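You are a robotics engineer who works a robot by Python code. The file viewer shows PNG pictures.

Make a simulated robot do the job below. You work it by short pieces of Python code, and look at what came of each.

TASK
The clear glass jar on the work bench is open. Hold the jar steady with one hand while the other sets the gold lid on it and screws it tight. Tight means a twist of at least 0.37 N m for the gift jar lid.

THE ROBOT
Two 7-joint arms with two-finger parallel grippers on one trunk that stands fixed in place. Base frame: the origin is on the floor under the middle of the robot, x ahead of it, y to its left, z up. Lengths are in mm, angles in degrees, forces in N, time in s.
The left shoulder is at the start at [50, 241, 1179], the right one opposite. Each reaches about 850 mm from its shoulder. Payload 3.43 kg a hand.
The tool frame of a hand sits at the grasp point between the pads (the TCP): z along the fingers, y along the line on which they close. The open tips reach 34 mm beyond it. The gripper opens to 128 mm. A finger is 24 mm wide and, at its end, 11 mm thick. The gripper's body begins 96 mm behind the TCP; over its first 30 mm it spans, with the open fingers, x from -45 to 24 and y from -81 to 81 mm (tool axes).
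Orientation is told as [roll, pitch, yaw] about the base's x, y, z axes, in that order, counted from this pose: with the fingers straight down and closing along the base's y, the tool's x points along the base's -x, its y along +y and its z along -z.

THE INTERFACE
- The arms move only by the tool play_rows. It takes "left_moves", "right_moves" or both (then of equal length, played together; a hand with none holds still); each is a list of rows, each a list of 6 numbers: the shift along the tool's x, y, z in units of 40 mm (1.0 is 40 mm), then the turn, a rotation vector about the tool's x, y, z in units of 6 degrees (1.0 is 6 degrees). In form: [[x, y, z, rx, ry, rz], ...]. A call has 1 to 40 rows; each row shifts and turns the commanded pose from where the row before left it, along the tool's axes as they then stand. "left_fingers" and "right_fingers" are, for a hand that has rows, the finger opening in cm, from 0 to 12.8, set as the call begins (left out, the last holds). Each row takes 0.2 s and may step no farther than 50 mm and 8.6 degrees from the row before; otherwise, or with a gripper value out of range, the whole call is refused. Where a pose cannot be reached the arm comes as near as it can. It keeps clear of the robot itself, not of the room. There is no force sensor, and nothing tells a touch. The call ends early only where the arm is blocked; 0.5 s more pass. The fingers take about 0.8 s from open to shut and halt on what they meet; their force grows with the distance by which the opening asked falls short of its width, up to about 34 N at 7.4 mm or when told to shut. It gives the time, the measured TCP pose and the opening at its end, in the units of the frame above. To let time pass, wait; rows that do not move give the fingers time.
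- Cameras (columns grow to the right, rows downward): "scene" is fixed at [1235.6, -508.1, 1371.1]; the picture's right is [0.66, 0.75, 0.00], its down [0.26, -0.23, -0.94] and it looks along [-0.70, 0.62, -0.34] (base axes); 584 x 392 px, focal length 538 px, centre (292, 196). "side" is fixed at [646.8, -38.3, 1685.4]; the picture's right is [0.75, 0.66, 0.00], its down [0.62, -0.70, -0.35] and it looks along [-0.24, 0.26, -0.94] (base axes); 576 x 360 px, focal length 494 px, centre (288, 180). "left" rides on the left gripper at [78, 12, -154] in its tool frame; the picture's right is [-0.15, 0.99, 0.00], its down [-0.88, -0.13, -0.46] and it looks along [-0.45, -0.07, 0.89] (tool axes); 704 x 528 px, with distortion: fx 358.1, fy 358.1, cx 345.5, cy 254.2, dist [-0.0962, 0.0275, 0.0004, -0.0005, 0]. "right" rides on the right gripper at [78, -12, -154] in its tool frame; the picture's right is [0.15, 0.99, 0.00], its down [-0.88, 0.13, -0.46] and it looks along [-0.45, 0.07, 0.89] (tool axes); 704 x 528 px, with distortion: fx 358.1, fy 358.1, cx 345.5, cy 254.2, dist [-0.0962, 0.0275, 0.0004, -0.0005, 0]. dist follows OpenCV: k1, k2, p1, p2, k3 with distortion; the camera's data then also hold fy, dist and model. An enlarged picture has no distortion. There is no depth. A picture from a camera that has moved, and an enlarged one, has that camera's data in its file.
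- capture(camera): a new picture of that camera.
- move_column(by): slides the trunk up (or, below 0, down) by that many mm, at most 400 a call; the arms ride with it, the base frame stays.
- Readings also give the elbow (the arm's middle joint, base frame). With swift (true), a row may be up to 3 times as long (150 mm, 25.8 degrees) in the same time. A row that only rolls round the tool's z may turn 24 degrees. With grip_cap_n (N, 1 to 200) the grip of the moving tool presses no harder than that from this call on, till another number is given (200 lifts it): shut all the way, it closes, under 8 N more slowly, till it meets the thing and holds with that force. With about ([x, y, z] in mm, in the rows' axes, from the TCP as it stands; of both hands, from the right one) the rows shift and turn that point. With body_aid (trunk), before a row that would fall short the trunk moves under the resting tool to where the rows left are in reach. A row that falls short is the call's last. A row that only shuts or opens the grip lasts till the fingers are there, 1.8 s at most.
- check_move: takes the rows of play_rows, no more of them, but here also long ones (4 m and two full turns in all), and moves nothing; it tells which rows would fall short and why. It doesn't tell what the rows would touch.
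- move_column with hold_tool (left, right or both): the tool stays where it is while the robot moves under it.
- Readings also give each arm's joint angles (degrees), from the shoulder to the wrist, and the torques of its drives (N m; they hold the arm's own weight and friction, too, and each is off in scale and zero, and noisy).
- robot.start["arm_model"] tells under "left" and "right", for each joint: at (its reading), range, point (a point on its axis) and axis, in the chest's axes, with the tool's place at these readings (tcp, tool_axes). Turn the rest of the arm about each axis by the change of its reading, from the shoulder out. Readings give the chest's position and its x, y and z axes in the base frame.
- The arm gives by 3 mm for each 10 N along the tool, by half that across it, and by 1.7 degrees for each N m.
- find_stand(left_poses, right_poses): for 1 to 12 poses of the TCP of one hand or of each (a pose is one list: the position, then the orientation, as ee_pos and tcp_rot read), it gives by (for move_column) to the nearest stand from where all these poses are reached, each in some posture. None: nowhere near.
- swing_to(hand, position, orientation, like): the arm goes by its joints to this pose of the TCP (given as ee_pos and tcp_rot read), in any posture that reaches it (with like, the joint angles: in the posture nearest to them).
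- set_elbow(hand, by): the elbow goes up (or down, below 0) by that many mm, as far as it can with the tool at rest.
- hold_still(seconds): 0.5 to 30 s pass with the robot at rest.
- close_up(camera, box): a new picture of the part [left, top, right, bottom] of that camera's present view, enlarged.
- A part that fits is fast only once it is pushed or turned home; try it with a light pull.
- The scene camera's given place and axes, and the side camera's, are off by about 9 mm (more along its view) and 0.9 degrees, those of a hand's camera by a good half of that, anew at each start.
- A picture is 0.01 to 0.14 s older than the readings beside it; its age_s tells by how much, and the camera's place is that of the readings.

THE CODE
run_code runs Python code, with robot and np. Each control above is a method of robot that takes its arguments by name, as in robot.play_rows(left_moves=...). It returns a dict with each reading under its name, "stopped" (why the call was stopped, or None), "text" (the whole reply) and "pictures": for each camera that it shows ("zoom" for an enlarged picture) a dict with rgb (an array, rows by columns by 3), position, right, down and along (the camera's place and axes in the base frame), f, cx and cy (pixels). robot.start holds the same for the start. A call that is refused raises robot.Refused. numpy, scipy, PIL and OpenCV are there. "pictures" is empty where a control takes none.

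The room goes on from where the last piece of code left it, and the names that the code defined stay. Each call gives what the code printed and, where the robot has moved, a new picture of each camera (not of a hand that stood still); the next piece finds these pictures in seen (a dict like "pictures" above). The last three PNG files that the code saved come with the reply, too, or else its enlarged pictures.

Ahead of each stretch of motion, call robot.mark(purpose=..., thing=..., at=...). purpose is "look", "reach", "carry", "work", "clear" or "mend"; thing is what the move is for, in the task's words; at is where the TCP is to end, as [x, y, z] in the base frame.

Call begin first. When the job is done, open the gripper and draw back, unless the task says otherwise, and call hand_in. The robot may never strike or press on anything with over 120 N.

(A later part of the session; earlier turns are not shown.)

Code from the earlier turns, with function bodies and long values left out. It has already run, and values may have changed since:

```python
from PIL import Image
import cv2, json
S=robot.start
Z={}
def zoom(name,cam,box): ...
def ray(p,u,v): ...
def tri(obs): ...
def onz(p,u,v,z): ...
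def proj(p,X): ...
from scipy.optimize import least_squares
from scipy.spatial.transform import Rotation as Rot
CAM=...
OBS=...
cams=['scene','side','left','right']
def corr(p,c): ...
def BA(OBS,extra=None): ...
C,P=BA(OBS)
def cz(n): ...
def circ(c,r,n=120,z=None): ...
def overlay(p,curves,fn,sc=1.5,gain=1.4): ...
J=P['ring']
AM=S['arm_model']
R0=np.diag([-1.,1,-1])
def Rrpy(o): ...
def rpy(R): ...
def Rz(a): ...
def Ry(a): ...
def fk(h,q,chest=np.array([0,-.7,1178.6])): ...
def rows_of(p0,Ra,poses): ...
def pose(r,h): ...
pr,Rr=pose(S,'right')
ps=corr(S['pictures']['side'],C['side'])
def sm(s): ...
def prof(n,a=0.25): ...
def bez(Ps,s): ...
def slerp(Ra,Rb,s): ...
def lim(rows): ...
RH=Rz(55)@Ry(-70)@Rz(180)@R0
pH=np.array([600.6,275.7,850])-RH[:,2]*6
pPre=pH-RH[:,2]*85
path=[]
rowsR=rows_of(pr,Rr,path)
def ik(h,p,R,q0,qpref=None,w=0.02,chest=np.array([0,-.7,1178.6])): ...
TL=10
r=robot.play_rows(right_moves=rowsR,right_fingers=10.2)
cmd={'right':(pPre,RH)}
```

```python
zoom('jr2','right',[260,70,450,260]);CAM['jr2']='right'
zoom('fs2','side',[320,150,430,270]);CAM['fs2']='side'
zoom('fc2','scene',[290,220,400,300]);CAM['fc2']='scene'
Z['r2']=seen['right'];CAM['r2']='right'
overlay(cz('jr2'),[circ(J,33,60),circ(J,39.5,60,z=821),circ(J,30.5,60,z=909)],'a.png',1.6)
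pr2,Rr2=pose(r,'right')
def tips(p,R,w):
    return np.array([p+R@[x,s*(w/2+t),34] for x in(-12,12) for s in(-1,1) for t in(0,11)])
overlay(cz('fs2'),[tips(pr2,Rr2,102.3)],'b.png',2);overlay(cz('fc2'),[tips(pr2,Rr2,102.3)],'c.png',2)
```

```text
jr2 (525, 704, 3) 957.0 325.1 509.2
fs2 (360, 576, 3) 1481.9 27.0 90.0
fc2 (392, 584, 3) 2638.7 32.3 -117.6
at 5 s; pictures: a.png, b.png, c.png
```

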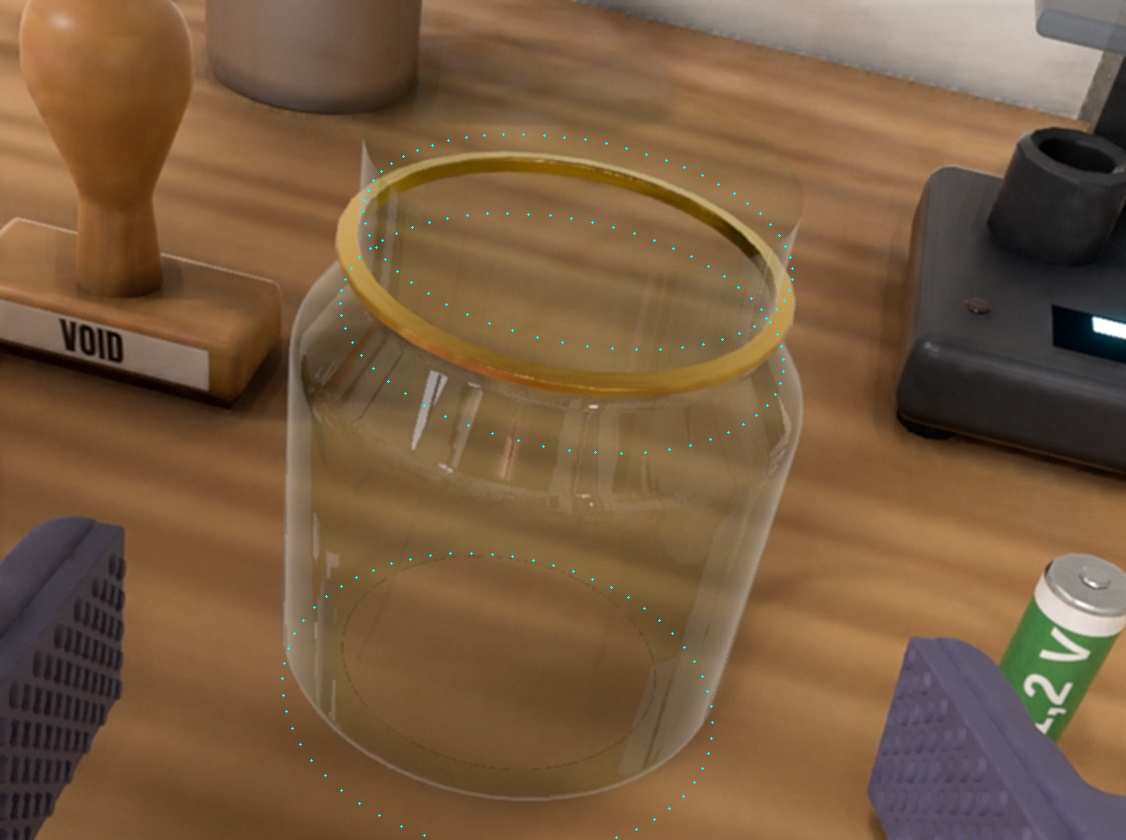

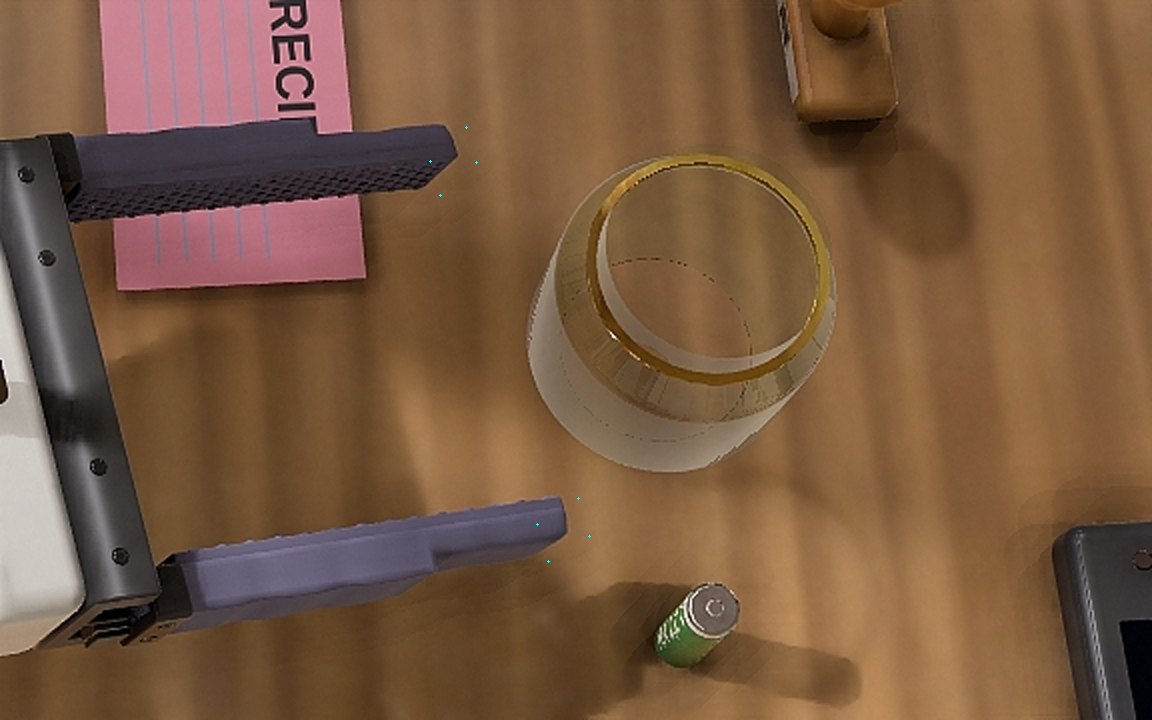

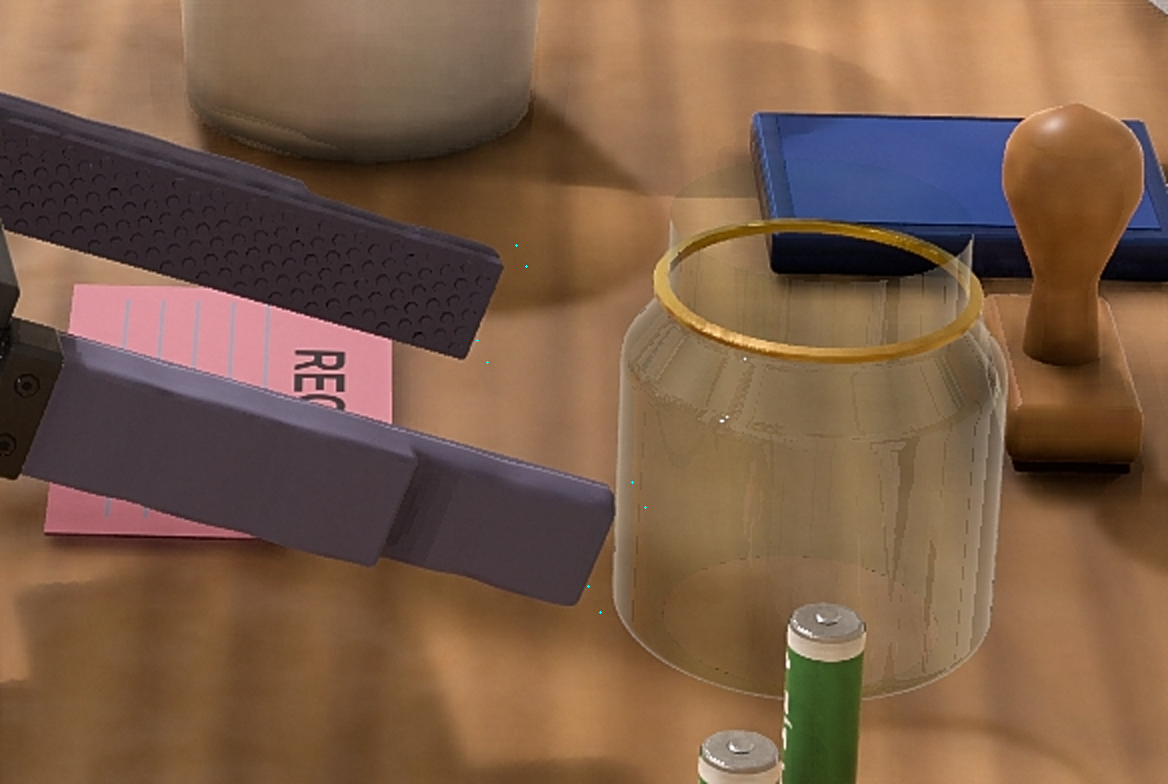

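```python
from scipy.ndimage import map_coordinates, gaussian_filter
def goldness(p):
    a=gaussian_filter(p['rgb'].astype(float),(0.8,0.8,0));return (a[...,1]-a[...,2])/(a[...,1]+a[...,2]+1)
def ringpts(n,ell,half):
    p=Z[n];g=goldness(p);(cx,cy),(A,B),ang=ell;out=[]
    for t in np.linspace(0,2*np.pi,48,endpoint=False):
        c,s=np.cos(np.radians(ang)),np.sin(np.radians(ang));M=np.array([[c,-s],[s,c]])
        q=np.array([cx,cy])+M@[A*np.cos(t),B*np.sin(t)];nn=M@[B*np.cos(t),A*np.sin(t)];nn/=np.linalg.norm(nn)
        d=np.arange(-half,half+.1,.5);pp=q+d[:,None]*nn;v=map_coordinates(g,[pp[:,1],pp[:,0]],order=1)
        base=max(v[:4].mean(),v[-4:].mean());th=(v.max()+base)/2
        if v.max()-base<0.06: continue
        m=v>th;out.append(q+nn*(d[m].min()+d[m].max())/2)
    return np.array(out)
RP={'js':ringpts('js',((308.5,154),(100,92),35),13),'jc':ringpts('jc',((286,104.5),(96,38),5),10),'jl':ringpts('jl',((346.5,342),(140,112),-2),16),'jr2':ringpts('jr2',((353,171),(138,64),13),15)}
ims=[]
for n,pp in RP.items():
    im=Z[n]['rgb'].copy()
    for u,v in pp: cv2.circle(im,(int(round(u)),int(round(v))),1,(0,255,255),-1)
    ims.append(cv2.copyMakeBorder(im,0,525-im.shape[0],0,704-im.shape[1],0));print(n,len(pp))
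Image.fromarray(np.vstack([np.hstack(ims[:2]),np.hstack(ims[2:])])).save('a.png')
zoom('tr2','right',[200,160,500,290]);CAM['tr2']='right'
zoom('tl0','left',[190,160,500,290]);CAM['tl0']='left'
Image.fromarray(np.vstack([np.clip(Z[k]['rgb']*1.7,0,255).astype(np.uint8) for k in('tr2','tl0')])).save('b.png')
```

```text
js 48
jc 45
jl 48
jr2 42
tr2 (525, 704, 3) 821.0 340.7 331.3
tl0 (525, 704, 3) 793.6 352.8 328.9
at 5 s; pictures: a.png, b.png
```

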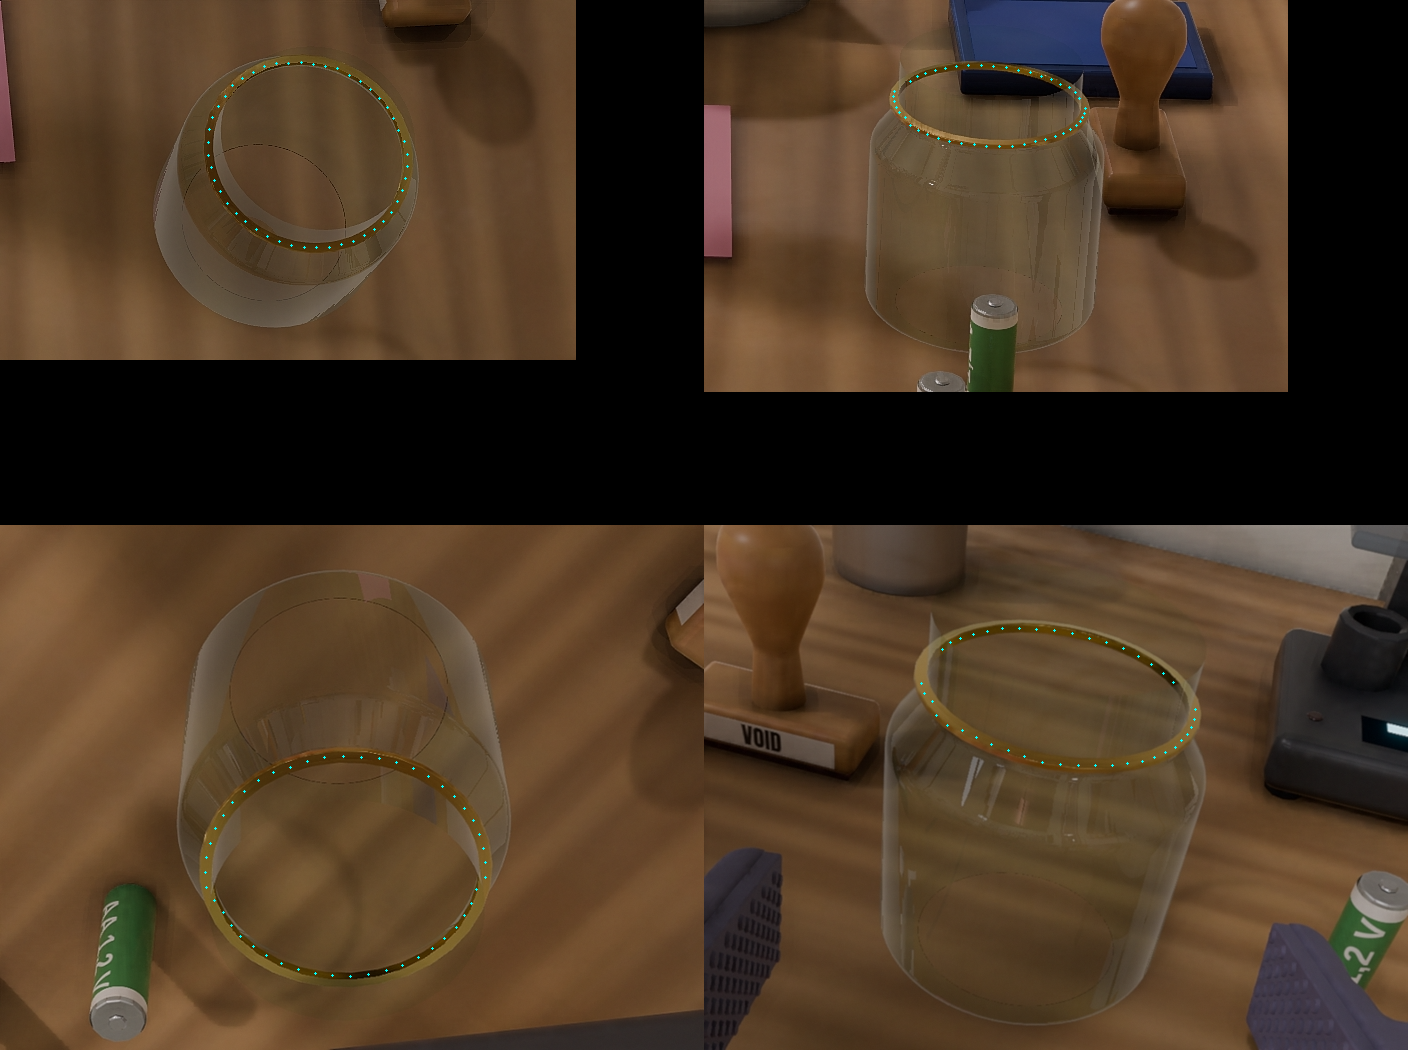

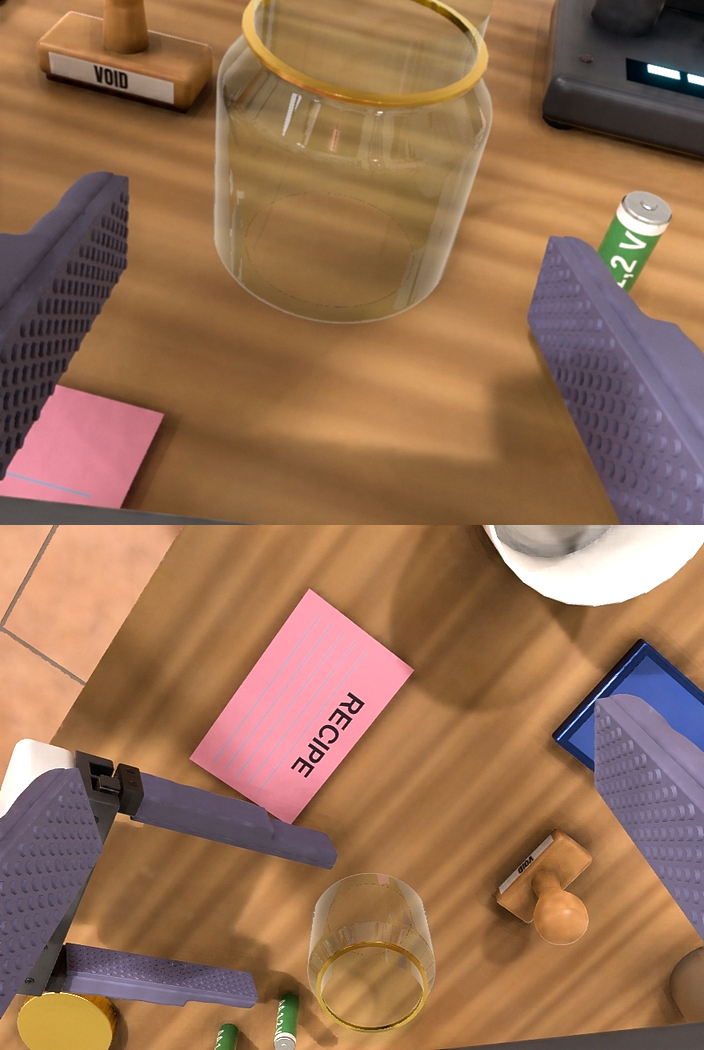

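```python
OBS2={k:list(v) for k,v in OBS.items() if k!='ring'}
OBS2['C'].append(('tr2',164,414));OBS2['bat1'].append(('tr2',647,205));OBS2['B'].append(('r2',91,239))
pl2,Rl2=pose(r,'left')
# (pic,u,v,p,R,w,sx,sy)
TIP=[('tr2',128,177,pr2,Rr2,102.3,1,-1),('tr2',127,265,pr2,Rr2,102.3,-1,-1),('tr2',551,236,pr2,Rr2,102.3,1,1),('tr2',528,318,pr2,Rr2,102.3,-1,1),
('fc2',251.5,131,pr2,Rr2,102.3,1,-1),('fc2',233.5,179.5,pr2,Rr2,102.3,-1,-1),
('fs2',228.5,76.5,pr2,Rr2,102.3,1,-1),('fs2',210,94,pr2,Rr2,102.3,-1,-1),('fs2',280,248.5,pr2,Rr2,102.3,1,1),
('tl0',77,243,pl2,Rl2,127.9,1,-1),('tl0',101,315,pl2,Rl2,127.9,-1,-1),('tl0',596,174,pl2,Rl2,127.9,1,1),('tl0',595,256,pl2,Rl2,127.9,-1,1),
('tl0',335,343,pr2,Rr2,102.3,1,-1),('tl0',250,448,pr2,Rr2,102.3,-1,1)]
def cdist(p,c,rad,pts):
    cc=proj(p,circ(c,rad,181));a=cc[:-1];d=cc[1:]-a
    t=np.clip(((pts[:,None]-a)*d).sum(2)/(d*d).sum(1),0,1);e=pts[:,None]-(a+t[...,None]*d);n=np.linalg.norm(e,axis=2);i=n.argmin(1);k=np.arange(len(pts))
    return n[k,i]*np.sign(d[i,0]*e[k,i,1]-d[i,1]*e[k,i,0])*np.linalg.norm(np.array(c)-p['position'])/p['f']
def BA2(OBS,TIP,CIR,show=True):
    names=list(OBS);cn=list(CIR)
    x0=np.concatenate([np.zeros(24),[11.5,0,34]]+[tri([(Z[n],u,v) for n,u,v in OBS[k]])[0] for k in names]+[CIR[k][0] for k in cn])
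    def un(x):
        o=27+3*len(names)
        return {c:x[6*i:6*i+6] for i,c in enumerate(cams)},x[24:27],{k:x[27+3*i:30+3*i] for i,k in enumerate(names)},{k:x[o+4*i:o+4*i+4] for i,k in enumerate(cn)}
    def res(x,pr_=False):
        C,T,P,Q=un(x);r=[];cache={}
        def g(n):
            if n not in cache: cache[n]=corr(Z[n],C[CAM[n]])
            return cache[n]
        for c in cams: r+=list(C[c]/(np.array([5,5,8,.55,.55,.55])*(1 if c in('scene','side') else .55)))
        r+=list((T-[11.5,0,34])/[1,1,1])
        for k in names:
            for n,u,v in OBS[k]:
                p=g(n);e=(proj(p,P[k])[0]-[u,v])*np.linalg.norm(P[k]-p['position'])/p['f'];r+=list(e/.6)
                if pr_: print(k,n,e.round(1))
        for k in 'BCD': r.append((P[k][2]-P['A'][2])/0.3)
        for n,u,v,pp,R,w,sx,sy in TIP:
            X=pp+R@[sx*T[0],sy*(w/2+T[1]),T[2]];p=g(n);e=(proj(p,X)[0]-[u,v])*np.linalg.norm(X-p['position'])/p['f'];r+=list(e/.8)
            if pr_: print('tip',n,sx,sy,e.round(1))
        for k in cn:
            for n,pts in CIR[k][1].items():
                e=cdist(g(n),Q[k][:3],Q[k][3],pts);r+=list(e/1.2)
                if pr_: print(k,n,np.sqrt((e**2).mean()).round(2))
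        return np.array(r)
    s=least_squares(res,x0);C,T,P,Q=un(s.x);sd=un(np.sqrt(np.diag(np.linalg.inv(s.jac.T@s.jac))))
    if show: res(s.x,True)
    print('cost',s.cost,'tip',T.round(1))
    for c in cams: print(c,C[c].round(2))
    for k in names: print(k,P[k].round(1),sd[2][k].round(1))
    for k in cn: print(k,Q[k].round(1),sd[3][k].round(1))
    return C,T,P,Q
CIR={'ring':([602,279,896,31.5],RP)}
C,T,P,Q=BA2(OBS2,TIP,CIR)
```

```text
A cs [-0.4  0.2]
A cr [-0.  0.]
A cl [0.1 0.1]
A c1 [ 0.3 -0.6]
B cs [ 0. -0.]
B cr [-0. -0.]
B cl [-0.1 -0.1]
B c1 [-0.1 -0.2]
B r2 [ 0.1 -0.2]
C cs [-0.3 -0.1]
C cl [-0.1 -0.1]
C c1 [0.1 0.6]
C tr2 [-0.  -0.3]
D cs [0.1 0.3]
D cr [ 0.  -0.3]
D cl [0.2 0. ]
D c1 [-0.2  0.1]
lid ls [-0.6 -0.2]
lid lc [0.3 0.2]
lid lr [-0.   0.2]
lid l1 [0.1 0.1]
bat1 s1 [ 0.5 -0.2]
bat1 jc [-0.3 -0. ]
bat1 jl [-0.1 -0.2]
bat1 tr2 [0.2 0.1]
tip tr2 1 -1 [-0.4 -0. ]
tip tr2 -1 -1 [-0.8 -0.3]
tip tr2 1 1 [0.1 0.2]
tip tr2 -1 1 [0.2 0. ]
tip fc2 1 -1 [0.1 0.9]
tip fc2 -1 -1 [-0.2 -0.4]
tip fs2 1 -1 [0.2 0.6]
tip fs2 -1 -1 [ 1.  -0.5]
tip fs2 1 1 [0.1 0.4]
tip tl0 1 -1 [ 0.2 -0.6]
tip tl0 -1 -1 [0.5 1.3]
tip tl0 1 1 [-0.1 -0.7]
tip tl0 -1 1 [0.2 0.3]
tip tl0 1 -1 [-2.2  0.1]
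tip tl0 -1 1 [ 0.5 -0.3]
ring js 0.38
ring jc 0.34
ring jl 0.44
ring jr2 0.39
cost 31.09940121154355 tip [11.3  1.  35. ]
scene [3.25 4.35 3.   0.46 0.49 0.23]
side [ 0.03  1.4   4.8  -0.45 -0.2  -0.11]
left [ 3.41  3.52  1.57 -0.39  0.12 -0.3 ]
right [ 2.31  4.09 -0.44 -0.1   0.12  0.31]
A [382.5 272.7 822.1] [0.6 0.7 0.7]
B [436.3 326.  822. ] [0.6 0.8 0.7]
C [525.5 236.1 822.2] [0.5 0.7 0.7]
D [472.  182.9 822.1] [0.6 0.7 0.7]
lid [658.   48.8 834. ] [0.8 0.7 0.9]
bat1 [664.8 211.3 869. ] [0.7 0.6 0.6]
ring [605.1 277.8 896.3  31.9] [0.5 0.6 0.5 0.1]
at 5 s; pictures: none, as the robot has not moved
```

```python
J=Q['ring'][:3].copy();L=P['lid'].copy()
pH=np.array([J[0],J[1],851])-RH[:,2]*5
path=[(bez([pr2,pH-RH[:,2]*60,pH],s),slerp(Rr2,RH,s)) for s in prof(8,.3)]
rows=rows_of(pr2,Rr2,path);ck=robot.check_move(right_moves=rows)['text'];print(ck,lim(rows))
if ck.startswith('every'):
    robot.mark(purpose='reach',thing='clear glass jar',at=[float(x) for x in pH])
    r=robot.play_rows(right_moves=rows);print(r['right_ee_pos'],r['right_tcp_rot'],pH,r['stopped'])
    if r['stopped'] is None and np.linalg.norm(np.array(r['right_ee_pos'])-pH)<4:
        r=robot.play_rows(right_moves=[[0]*6],right_fingers=0,grip_cap_n=32)
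    print(r['text'])
```

```text
right hand would fall short: row 7, 8 (row 7: the arm would meet the robot's body; short by 4.0 mm and 0.0 degrees; the last pose is in reach with the trunk moved by -100.0 mm; with body_aid the robot looks for a place from which the rows are in reach) (np.float64(18.8), np.float64(0.0))
at 5 s; pictures: scene, side
```

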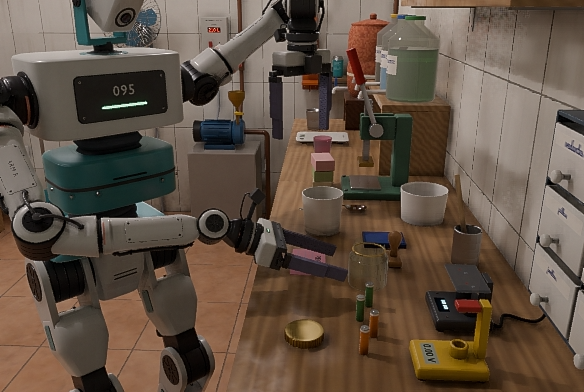

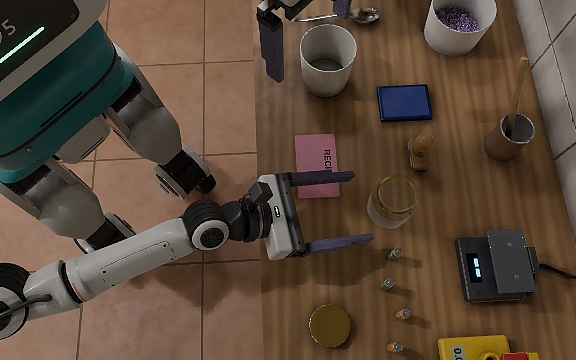

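```python
for hd in (50,55,60,65):
  for t in (17,20,24):
    o=[]
    for off in (5,12,18):
        R=Rz(hd)@Ry(-(90-t))@Rz(180)@R0;p=np.array([J[0],J[1],851])-R[:,2]*off
        path=[(bez([pr2,p-R[:,2]*60,p],s),slerp(Rr2,R,min(1,s*1.6))) for s in prof(8,.3)]
        tx=robot.check_move(right_moves=rows_of(pr2,Rr2,path))['text'];o.append('ok' if tx.startswith('every') else tx[29:110])
    q,e=ik('right',p,R,r['right_joint angles'])
    print(hd,t,q.round(),o)
```

```text
50 17 [  44.  -16.  -60.   45. -163.   11.   14.] ["row 6, 7, 8 (row 6: the arm would meet the robot's body; short by 8.0 mm and 0.0 ", "row 7, 8 (row 7: the arm would meet the robot's body; short by 12.0 mm and 0.0 de", "row 7, 8 (row 7: the arm would meet the robot's body; short by 7.0 mm and 0.0 deg"]
50 20 [  48.  -15.  -65.   46. -163.   15.   21.] ["row 6, 7, 8 (row 6: the arm would meet the robot's body; short by 8.0 mm and 0.0 ", "row 7, 8 (row 7: the arm would meet the robot's body; short by 12.0 mm and 0.0 de", "row 7 (row 7: the arm would meet the robot's body; short by 9.0 mm and 0.0 degree"]
50 24 [  56.  -14.  -78.   47. -160.   18.   35.] ["row 7 (row 7: the arm would meet the robot's body; short by 11.0 mm and 0.0 degre", "row 7 (row 7: the arm would meet the robot's body; short by 5.0 mm and 0.0 degree", 'ok']
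55 17 [  55.  -13.  -81.   43. -161.    4.   36.] ["row 7, 8 (row 7: the arm would meet the robot's body; short by 6.0 mm and 0.0 deg", "row 8 (row 8: the arm would meet the robot's body; short by 4.0 mm and 0.0 degree", 'ok']
55 20 [  59.  -12.  -87.   44. -155.    6.   37.] ["row 7, 8 (row 7: the arm would meet the robot's body; short by 4.0 mm and 0.0 deg", 'ok', 'ok']
55 24 [  63.  -13.  -92.   44. -144.   10.   34.] ["row 8 (row 8: the arm would meet the robot's body; short by 4.0 mm and 0.0 degree", 'ok', 'ok']
60 17 [  62.  -13.  -95.   38. -158.   -5.   48.] ["row 7, 8 (row 7: the arm would meet the robot's body; short by 4.0 mm and 0.0 deg", 'ok', 'ok']
60 20 [  66.  -13. -102.   39. -154.   -3.   52.] ["row 7, 8 (row 7: the arm would meet the robot's body; short by 4.0 mm and 0.0 deg", 'ok', 'ok']
60 24 [  54.  -15.  -68.   40. -108.   18.  -30.] ["row 7, 8 (row 7: the arm would meet the robot's body; short by 7.0 mm and 0.0 deg", "row 8 (row 8: the arm would meet the robot's body; short by 4.0 mm and 0.0 degree", 'ok']
65 17 [  65.  -15. -104.   31. -163.  -15.   60.] ["row 7, 8 (row 7: the arm would meet the robot's body; short by 11.0 mm and 0.0 de", "row 7, 8 (row 7: the arm would meet the robot's body; short by 4.0 mm and 0.0 deg", 'ok']
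65 20 [  68.  -16. -109.   33. -163.  -13.   67.] ["row 7 (row 7: the arm would meet the robot's body; short by 12.0 mm and 0.0 degre", "row 7, 8 (row 7: the arm would meet the robot's body; short by 4.0 mm and 0.0 deg", 'ok']
65 24 [  73.  -17. -119.   34. -160.  -12.   75.] ["row 6, 7, 8 (row 6: the arm would meet the robot's body; short by 5.0 mm and 0.0 ", "row 7 (row 7: the arm would meet the robot's body; short by 10.0 mm and 0.0 degre", "row 7 (row 7: the arm would meet the robot's body; short by 4.0 mm and 0.0 degree"]
at 5 s; pictures: scene, side
```

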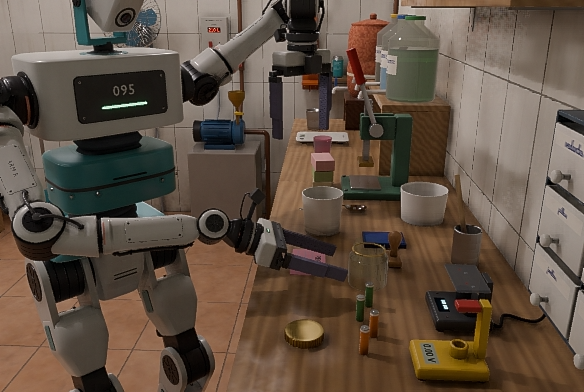

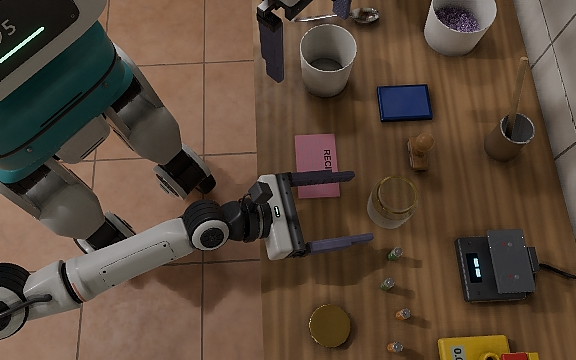

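```python
RH=Rz(55.5)@Ry(-69)@Rz(180)@R0
pH=np.array([J[0],J[1],851])-RH[:,2]*15
path=[(bez([pr2,pH-RH[:,2]*50,pH],s),slerp(Rr2,RH,s)) for s in prof(8,.3)]
rows=rows_of(pr2,Rr2,path);ck=robot.check_move(right_moves=rows)['text'];print(ck,lim(rows))
if ck.startswith('every'):
    robot.mark(purpose='reach',thing='clear glass jar',at=[float(x) for x in pH])
    r=robot.play_rows(right_moves=rows);print(r['right_ee_pos'],r['right_tcp_rot'],pH,rpy(RH),r['stopped'])
    if r['stopped'] is None and np.linalg.norm(np.array(r['right_ee_pos'])-pH)<4:
        r=robot.play_rows(right_moves=[[0]*6],right_fingers=0,grip_cap_n=32)
    print(r['text'])
```

```text
every row is in reach (np.float64(16.1), np.float64(0.2))
[595.6, 269.0, 856.4] [-0.3, 69.2, -125.0] [597.12733589 266.23734438 856.37551924] [   0.    69.  -124.5] None
clock: 8.3
left_ee_pos: [387.5, 293.2, 1131.3]
left_tcp_rot: [0.1, 0.1, 0.0]
left_gripper_width: 127.9
left_joint angles: [-24.4, 128.6, 42.6, 108.5, 126.5, -89.3, 40.5]
left_joint torques: [8.45, 4.65, 5.51, -4.31, 0.05, -0.1, -0.06]
left_elbow: [147.3, 475.9, 1358.3]
right_ee_pos: [595.8, 268.7, 856.5]
right_tcp_rot: [-0.6, 69.0, -125.0]
right_gripper_width: 78.7
right_joint angles: [59.5, -13.7, -87.5, 41.4, -140.3, 6.0, 23.8]
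right_joint torques: [13.6, -4.68, 3.35, 4.0, -0.03, -1.12, -0.09]
right_elbow: [303.3, -148.6, 1024.6]
right joints allow a turn about the tool's z of: [30.0, -230.0]
trunk travel left (down, up): [-350.0, 51.0]
chest position: [-0.0, -0.7, 1178.6]
chest axes: [[1.0, 0.0, 0.0], [0.0, 1.0, 0.0], [0.0, 0.0, 1.0]]
at 8 s; pictures: scene, right, side
```

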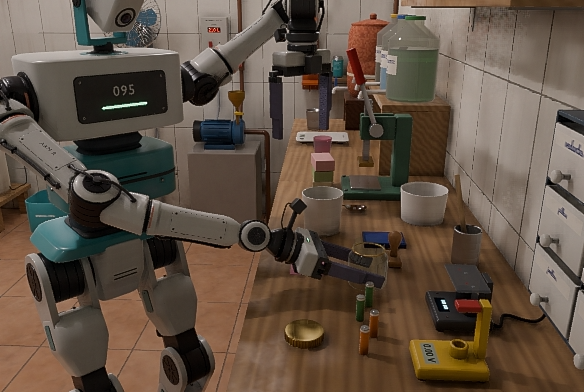

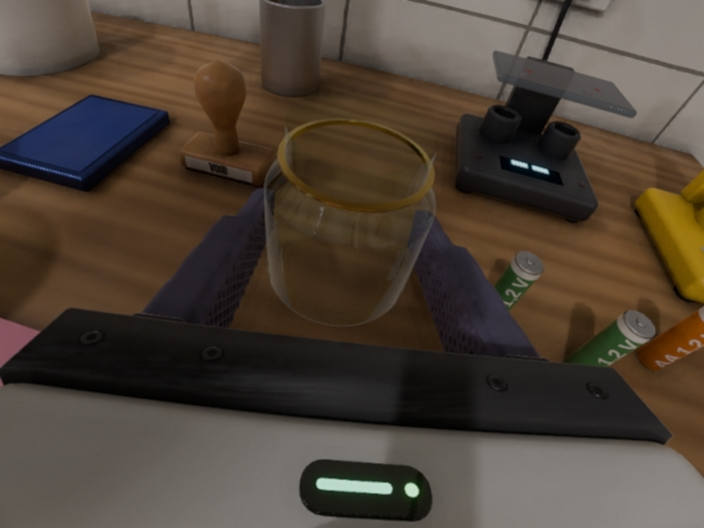

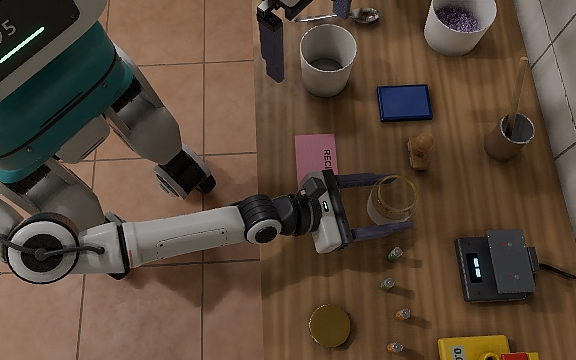

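```python
zoom('jr3','right',[250,70,460,250]);CAM['jr3']='right'
zoom('js3','side',[345,165,441,235]);CAM['js3']='side'
zoom('jc3','scene',[325,232,415,298]);CAM['jc3']='scene'
zoom('jl3','left',[295,255,415,345]);CAM['jl3']='left'
def ellof(p,c,rad):
    e=cv2.fitEllipse(proj(p,circ(c,rad)).astype(np.float32));return (e[0],(e[1][0]/2,e[1][1]/2),e[2])
c0=J+[-1.5,1.5,0]
RP3={n:ringpts(n,ellof(cz(n),c0,31.9),h) for n,h in (('jr3',22),('js3',13),('jc3',10),('jl3',18))}
def fitc(RPx,x0):
    f=lambda x:np.concatenate([cdist(cz(n),x[:3],x[3],pp) for n,pp in RPx.items()])
    s=least_squares(f,x0,loss='soft_l1',f_scale=.5);print(s.x.round(2),{n:(len(pp),np.abs(cdist(cz(n),s.x[:3],s.x[3],pp)).mean().round(2)) for n,pp in RPx.items()});return s.x
x=fitc(RP3,list(c0)+[31.9]);J=x[:3]
cur=[circ(J,31.9,60),circ(J,30.5,60,z=910)]
overlay(cz('jr3'),cur,'a.png',1.6,1.6);overlay(cz('jc3'),cur,'b.png',2,1.6)
```

```text
jr3 (525, 704, 3) 1007.0 323.5 536.6
js3 (360, 576, 3) 2540.4 -252.0 77.1
jc3 (392, 584, 3) 3198.4 -171.3 -213.8
jl3 (525, 704, 3) 2069.3 296.0 -4.9
[604.42 278.13 896.48  31.94] {'jr3': (33, np.float64(0.73)), 'js3': (48, np.float64(0.34)), 'jc3': (45, np.float64(0.29)), 'jl3': (48, np.float64(0.42))}
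at 8 s; pictures: a.png, b.png
```

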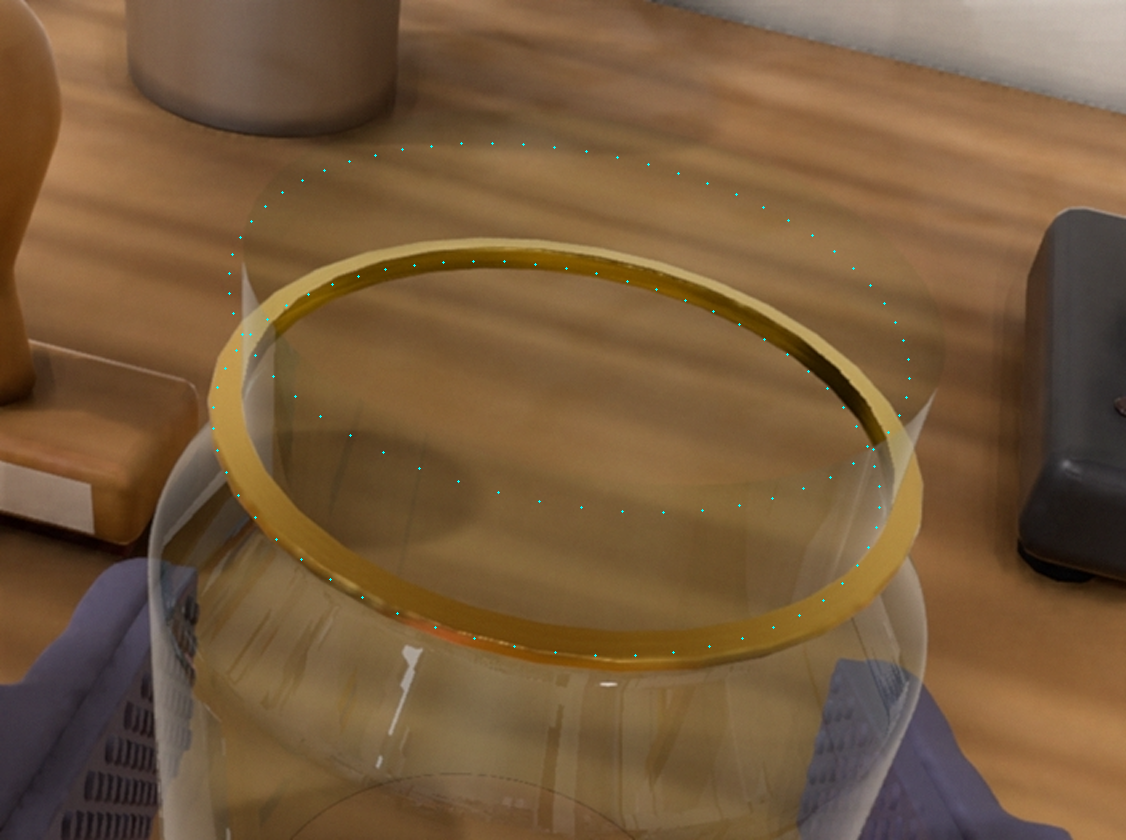

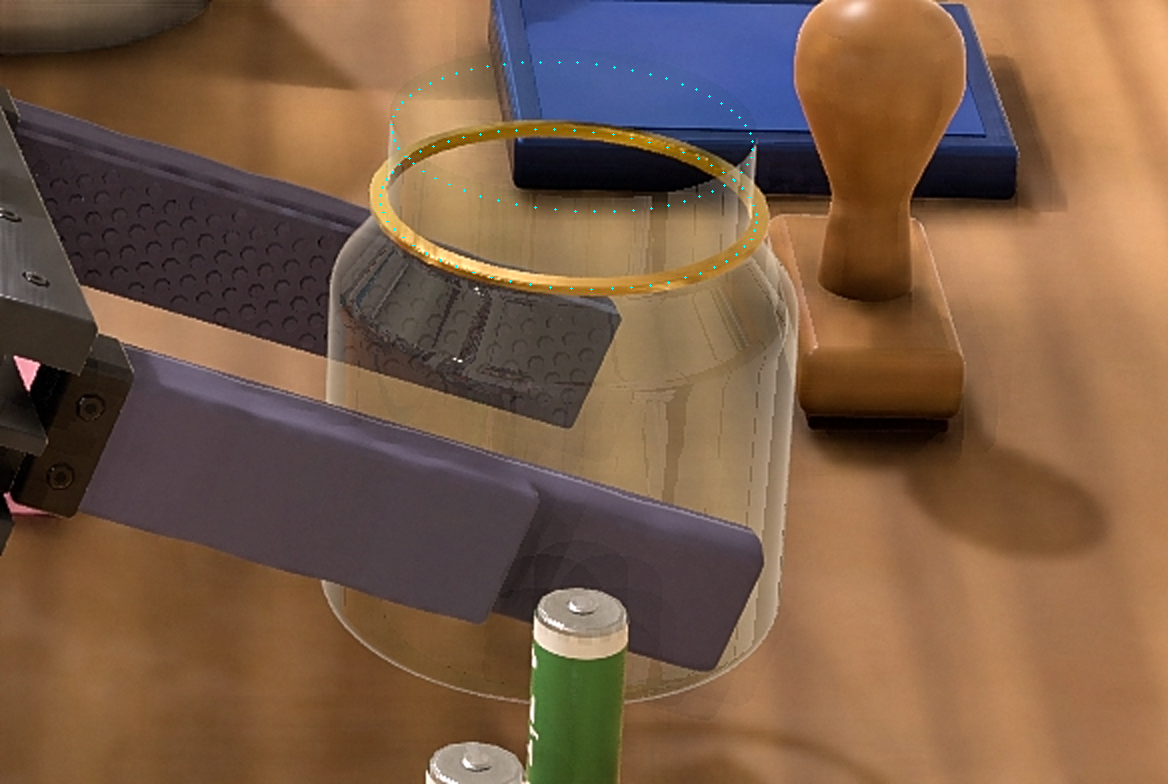

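```python
pl2,Rl2=pose(r,'left')
for d in (595,602,608,614,625,640):
    a=np.radians(55);p=np.array([50+d*np.cos(a),240.4+d*np.sin(a),1179-236])
    print(d,robot.check_move(left_moves=rows_of(pl2,Rl2,[(p,Rz(30)@R0)]))['text'][:150])
def ltool(yaw,t,far=True): return Rz(yaw)@Ry(-t)@(Rz(180) if far else np.eye(3))@R0
for yaw,t in ((-40,10),(-44,10.5)):
    RL=ltool(yaw,t);pL=np.array([L[0],L[1],827])-RL[:,2]*29
    for j3 in (-50,-70,-90):
        q,e=ik('left',pL,RL,[80,0,j3,40,70,-80,165],w=np.array([0,0,.1,0,0,0,0]));print(yaw,t,q.round(),round(e,1),fk('left',q)[2][3].round(),np.linalg.norm(pL-RL[:,2]*236-[50,240.4,1178.6]).round(1))
```

```text
595 every row is in reach
602 every row is in reach
608 every row is in reach
614 left hand would fall short: row 1 (row 1: joint 1 at its end (1 is at the shoulder); short by 10.0 mm and 1.0 degrees; another posture of the arm reac
625 left hand would fall short: row 1 (row 1: joint 1 at its end (1 is at the shoulder); short by 24.0 mm and 1.0 degrees; no clear posture reaches the la
640 left hand would fall short: row 1 (row 1: joint 1 at its end (1 is at the shoulder); short by 46.0 mm and 3.0 degrees; no clear posture reaches the la
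-40 10 [ 72.  -5. -50.  28.  48. -81. 166.] 0.0 [ 346.  196. 1096.] 602.1
-40 10 [ 76.  -3. -70.  28.  67. -77. 168.] 0.0 [ 351.  206. 1112.] 602.1
-40 10 [ 81.  -2. -90.  28.  87. -72. 170.] 0.0 [ 355.  209. 1130.] 602.1
-44 10.5 [ 72.  -5. -50.  28.  49. -81. 161.] 0.0 [ 346.  199. 1095.] 601.6
-44 10.5 [ 76.  -2. -70.  28.  68. -77. 164.] 0.0 [ 352.  209. 1111.] 601.6
-44 10.5 [ 81.  -1. -90.  28.  88. -72. 165.] 0.0 [ 356.  213. 1130.] 601.6
at 8 s; pictures: scene, side
```

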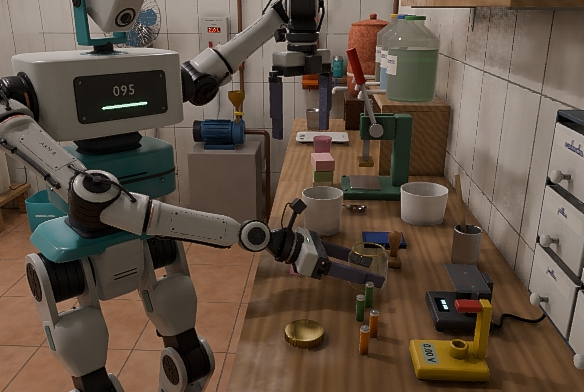

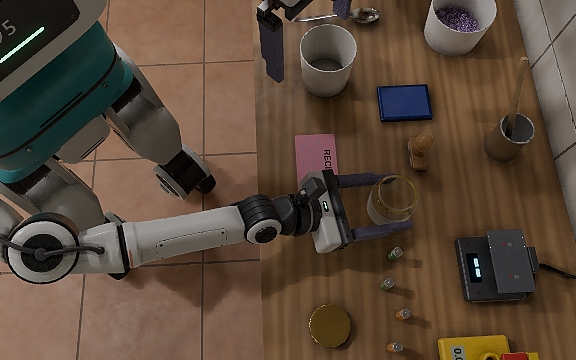

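```python
RL=ltool(-22,10.5,False)
pA=np.array([640,52,1050.])
q,e=ik('left',pA,RL,[100,0,-75,50,70,-90,15],w=np.array([0,0,.1,0,0,0,0]));print(q.round(),e,fk('left',q)[2].round())
pL=np.array([L[0],L[1],827])-RL[:,2]*29
robot.mark(purpose='reach',thing='gold lid',at=[float(x) for x in pL])
try:
    r=robot.swing_to(hand='left',position=[float(x) for x in pA],orientation=[float(x) for x in rpy(RL)],like=[float(x) for x in q]);print(r['text'])
except robot.Refused as ex: print('refused',ex)
```

```text
[ 95.   2. -75.  41.  79. -94.  16.] 2.870280282495063e-13 [[  50.  176. 1179.]
 [  50.  240. 1179.]
 [ 143.  244. 1187.]
 [ 359.  233. 1213.]
 [ 445.  191. 1233.]
 [ 600.   68. 1282.]
 [ 609.   64. 1228.]]
clock: 12.9
left_ee_pos: [639.8, 51.6, 1050.7]
left_tcp_rot: [-0.1, -10.5, -22.2]
left_gripper_width: 127.9
left_joint angles: [94.4, 2.0, -73.2, 40.7, 77.1, -94.4, 15.5]
left_joint torques: [17.5, 0.01, 4.82, 0.58, -0.06, 0.03, -0.01]
left_elbow: [357.4, 233.8, 1212.5]
right_ee_pos: [595.8, 268.6, 856.5]
right_tcp_rot: [-0.6, 69.0, -125.0]
right_gripper_width: 78.7
right_joint angles: [59.3, -14.0, -87.6, 40.7, -139.4, 5.6, 22.8]
right_joint torques: [13.89, -4.42, 3.07, 4.36, 0.09, -1.06, -0.1]
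right_elbow: [303.2, -145.8, 1032.6]
trunk travel left (down, up): [-350.0, 51.0]
chest position: [0.9, -0.4, 1181.4]
chest axes: [[1.0, 0.0, 0.0], [0.0, 1.0, 0.0003], [0.0, -0.0003, 1.0]]
at 13 s; pictures: scene, left, side
```

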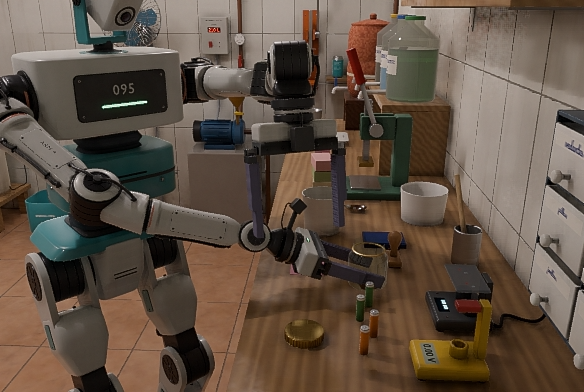

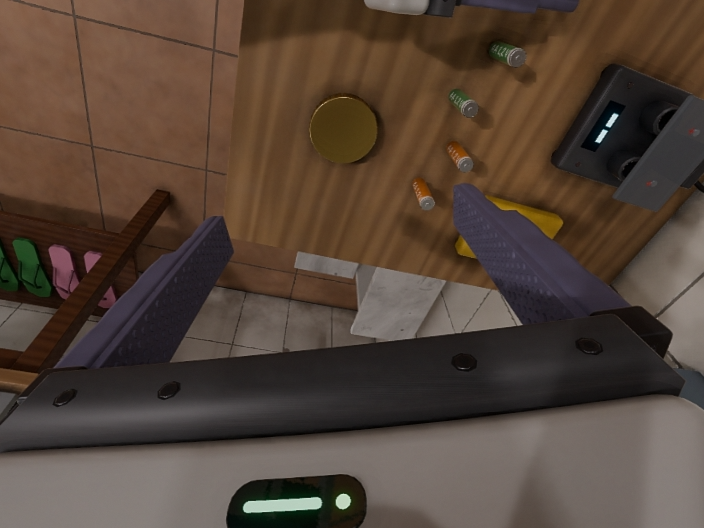

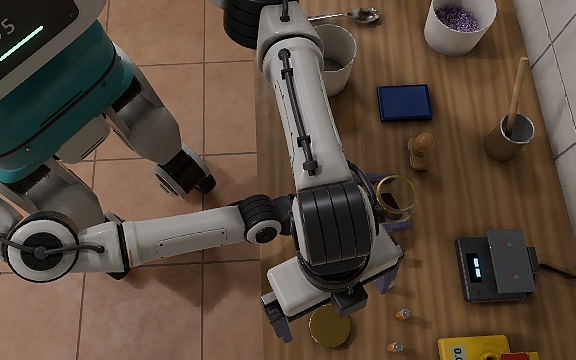

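```python
zoom('ll4','left',[285,80,405,180]);CAM['ll4']='left'
zoom('lc4','scene',[260,302,356,366]);CAM['lc4']='scene'
cur=[circ(L,33.8,60),circ(L,34.5,60,z=821)]
overlay(cz('ll4'),cur,'a.png',1.5,1.6);overlay(cz('lc4'),cur,'b.png',1.8,1.3)
cmd['left']=(pA,RL)
gL=RL.T@(np.array([L[0],L[1],827.5])-pL);print('lid centre in tool',gL)
def lidpose(c,a): 
    R=Rz(a)@RL;return (np.array(c)-R@gL,R)
seq=[(pL+[0,0,60],RL),(pL,RL),lidpose([L[0],L[1],900],5),lidpose([650,110,960],50),lidpose([625,200,965],105),lidpose([J[0],J[1],945],158),lidpose([J[0],J[1],910],158)]
seq+=[lidpose([J[0],J[1],908],a) for a in np.arange(146,-180,-12)]
print(len(seq),robot.check_move(left_moves=rows_of(pA,RL,seq))['text'])
q=np.array(r['left_joint angles'])
for p,R in seq[:8]+seq[8::3]+seq[-1:]:
    q,e=ik('left',p,R,q,qpref=[0,0,-73,0,0,0,0],w=np.array([0,0,.1,0,0,0,0]));print(p.round(),q.round(),round(e,1))
```

```text
ll4 (525, 704, 3) 1802.4 354.2 899.7
lc4 (392, 584, 3) 3275.9 194.7 -643.5
lid centre in tool [-9.11177627e-02 -7.20307734e-15  2.85083725e+01]
35 left hand would fall short: row 34, 35 (row 34: joint 7 at its end (1 is at the shoulder); short by 2.0 mm and 4.0 degrees; another posture of the arm reaches the last pose; with body_aid the robot looks for a place from which the rows are in reach)
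[653.  51. 916.] [ 81.   1. -73.  38.  69. -83.  13.] 0.0
[653.  51. 856.] [ 76.  -1. -73.  33.  66. -77.  11.] 0.0
[653.  50. 928.] [ 82.   0. -73.  38.  69. -84.  19.] 0.0
[645. 108. 988.] [ 88.   6. -73.  45.  67. -96.  64.] 0.0
[624. 195. 993.] [  88.   13.  -73.   46.   67. -105.  112.] 0.0
[608. 274. 973.] [  87.   18.  -73.   38.   71. -107.  153.] 0.0
[608. 274. 938.] [  84.   19.  -73.   38.   70. -104.  154.] 0.0
[607. 274. 936.] [  83.   20.  -73.   43.   69. -104.  145.] 0.0
[606. 273. 936.] [  82.   22.  -73.   49.   68. -103.  135.] 0.0
[603. 273. 936.] [  80.   28.  -73.   62.   66. -100.  106.] 0.0
[600. 275. 936.] [ 79.  35. -73.  72.  68. -94.  74.] 0.0
[599. 278. 936.] [ 79.  40. -73.  75.  73. -89.  37.] 0.0
[600. 281. 936.] [ 79.  41. -73.  72.  80. -86.  -3.] 0.0
[602. 283. 936.] [ 80.  38. -73.  62.  86. -89. -45.] 0.0
[606. 283. 936.] [ 82.  31. -73.  49.  87. -95. -88.] 0.0
[608. 282. 936.] [  84.   22.  -73.   34.   83. -100. -129.] 0.0
[610. 279. 936.] [  85.   16.  -73.   25.   76. -103. -167.] 0.0
[609. 276. 936.] [  90.   26.  -92.   52.   90.  -96. -171.] 29.4
at 13 s; pictures: scene, side, a.png, b.png
```

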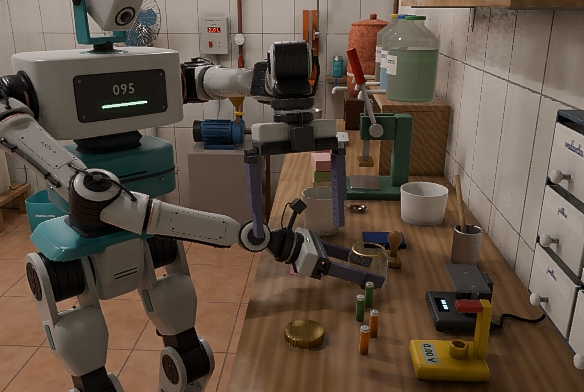

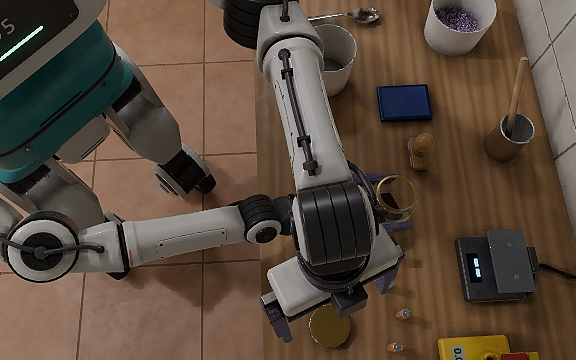

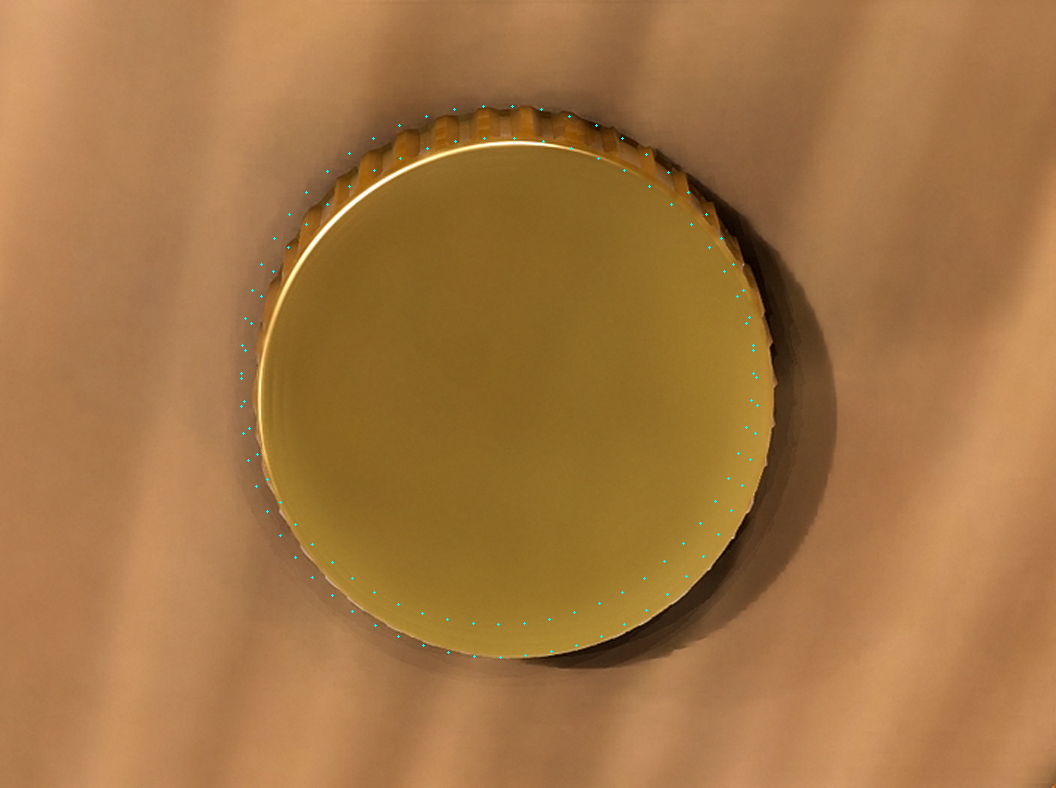

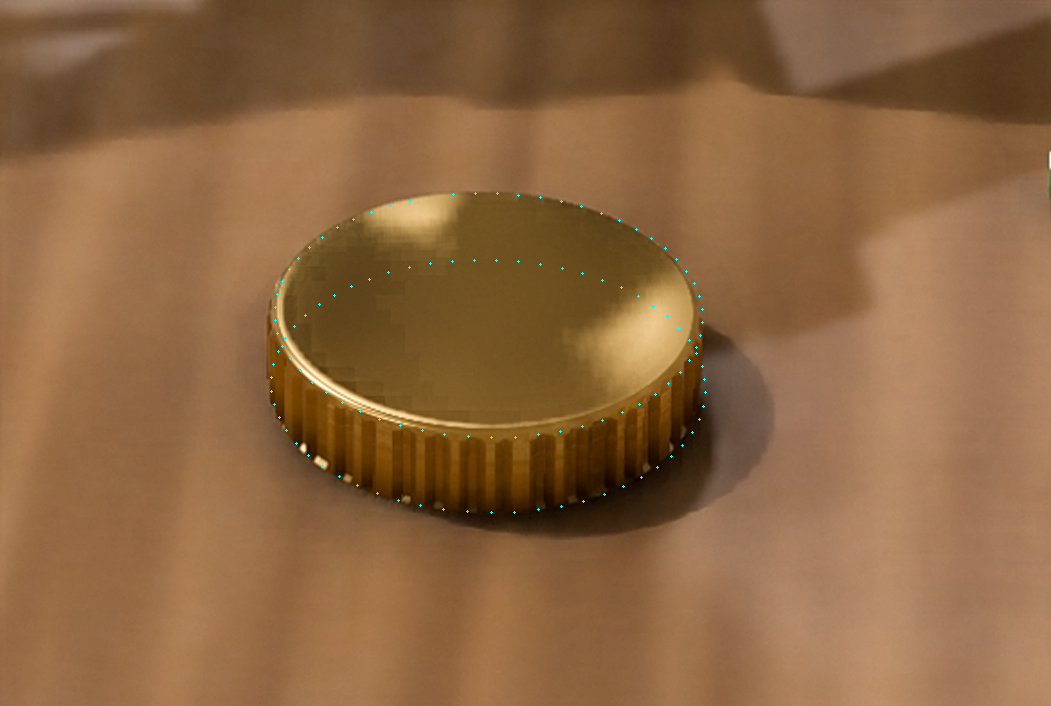

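```python
Lc=np.array([L[0]+0.4,L[1]+0.9,829.5])
pL=Lc-RL[:,2]*30
path=[(bez([pA,pL+[0,0,90],pL],s),RL) for s in prof(13,.35)]
rows=rows_of(pA,RL,path);ck=robot.check_move(left_moves=rows)['text'];print(ck,lim(rows),pL)
if ck.startswith('every'):
    robot.mark(purpose='reach',thing='gold lid',at=[float(x) for x in pL])
    r=robot.play_rows(left_moves=rows,left_fingers=9.4);print(r['text']);cmd['left']=(pL,RL)
    zoom('ll5','left',[220,130,470,330]);CAM['ll5']='left'
    zoom('lc5','scene',[256,296,352,362]);CAM['lc5']='scene'
```

```text
every row is in reach (np.float64(23.0), np.float64(0.0)) [653.30448482  51.73079212 858.99764723]
clock: 15.8
left_ee_pos: [652.8, 52.0, 858.1]
left_tcp_rot: [-0.1, -10.4, -22.3]
left_gripper_width: 93.9
left_joint angles: [78.3, -0.6, -79.7, 33.7, 72.8, -75.8, 11.9]
left_joint torques: [17.49, -1.59, 3.75, 1.0, -0.06, 0.16, -0.03]
left_elbow: [351.2, 218.6, 1115.2]
right_ee_pos: [595.9, 268.7, 856.5]
right_tcp_rot: [-0.6, 69.0, -125.0]
right_gripper_width: 78.7
right_joint angles: [59.3, -13.5, -86.7, 42.0, -140.0, 6.6, 22.8]
right_joint torques: [13.83, -4.72, 3.47, 4.17, -0.05, -1.28, -0.13]
right_elbow: [304.7, -148.8, 1025.9]
left joints allow a turn about the tool's z of: [180.0, -160.0]
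trunk travel left (down, up): [-350.0, 51.0]
chest position: [-0.5, 0.3, 1176.7]
chest axes: [[1.0, 0.0, 0.0], [0.0, 1.0, 0.0], [0.0, 0.0, 1.0]]
ll5 (525, 704, 3) 920.3 353.1 326.8
lc5 (392, 584, 3) 3198.4 220.7 -593.9
at 16 s; pictures: scene, left, side, 115_zoom.png, 116_zoom.png
```

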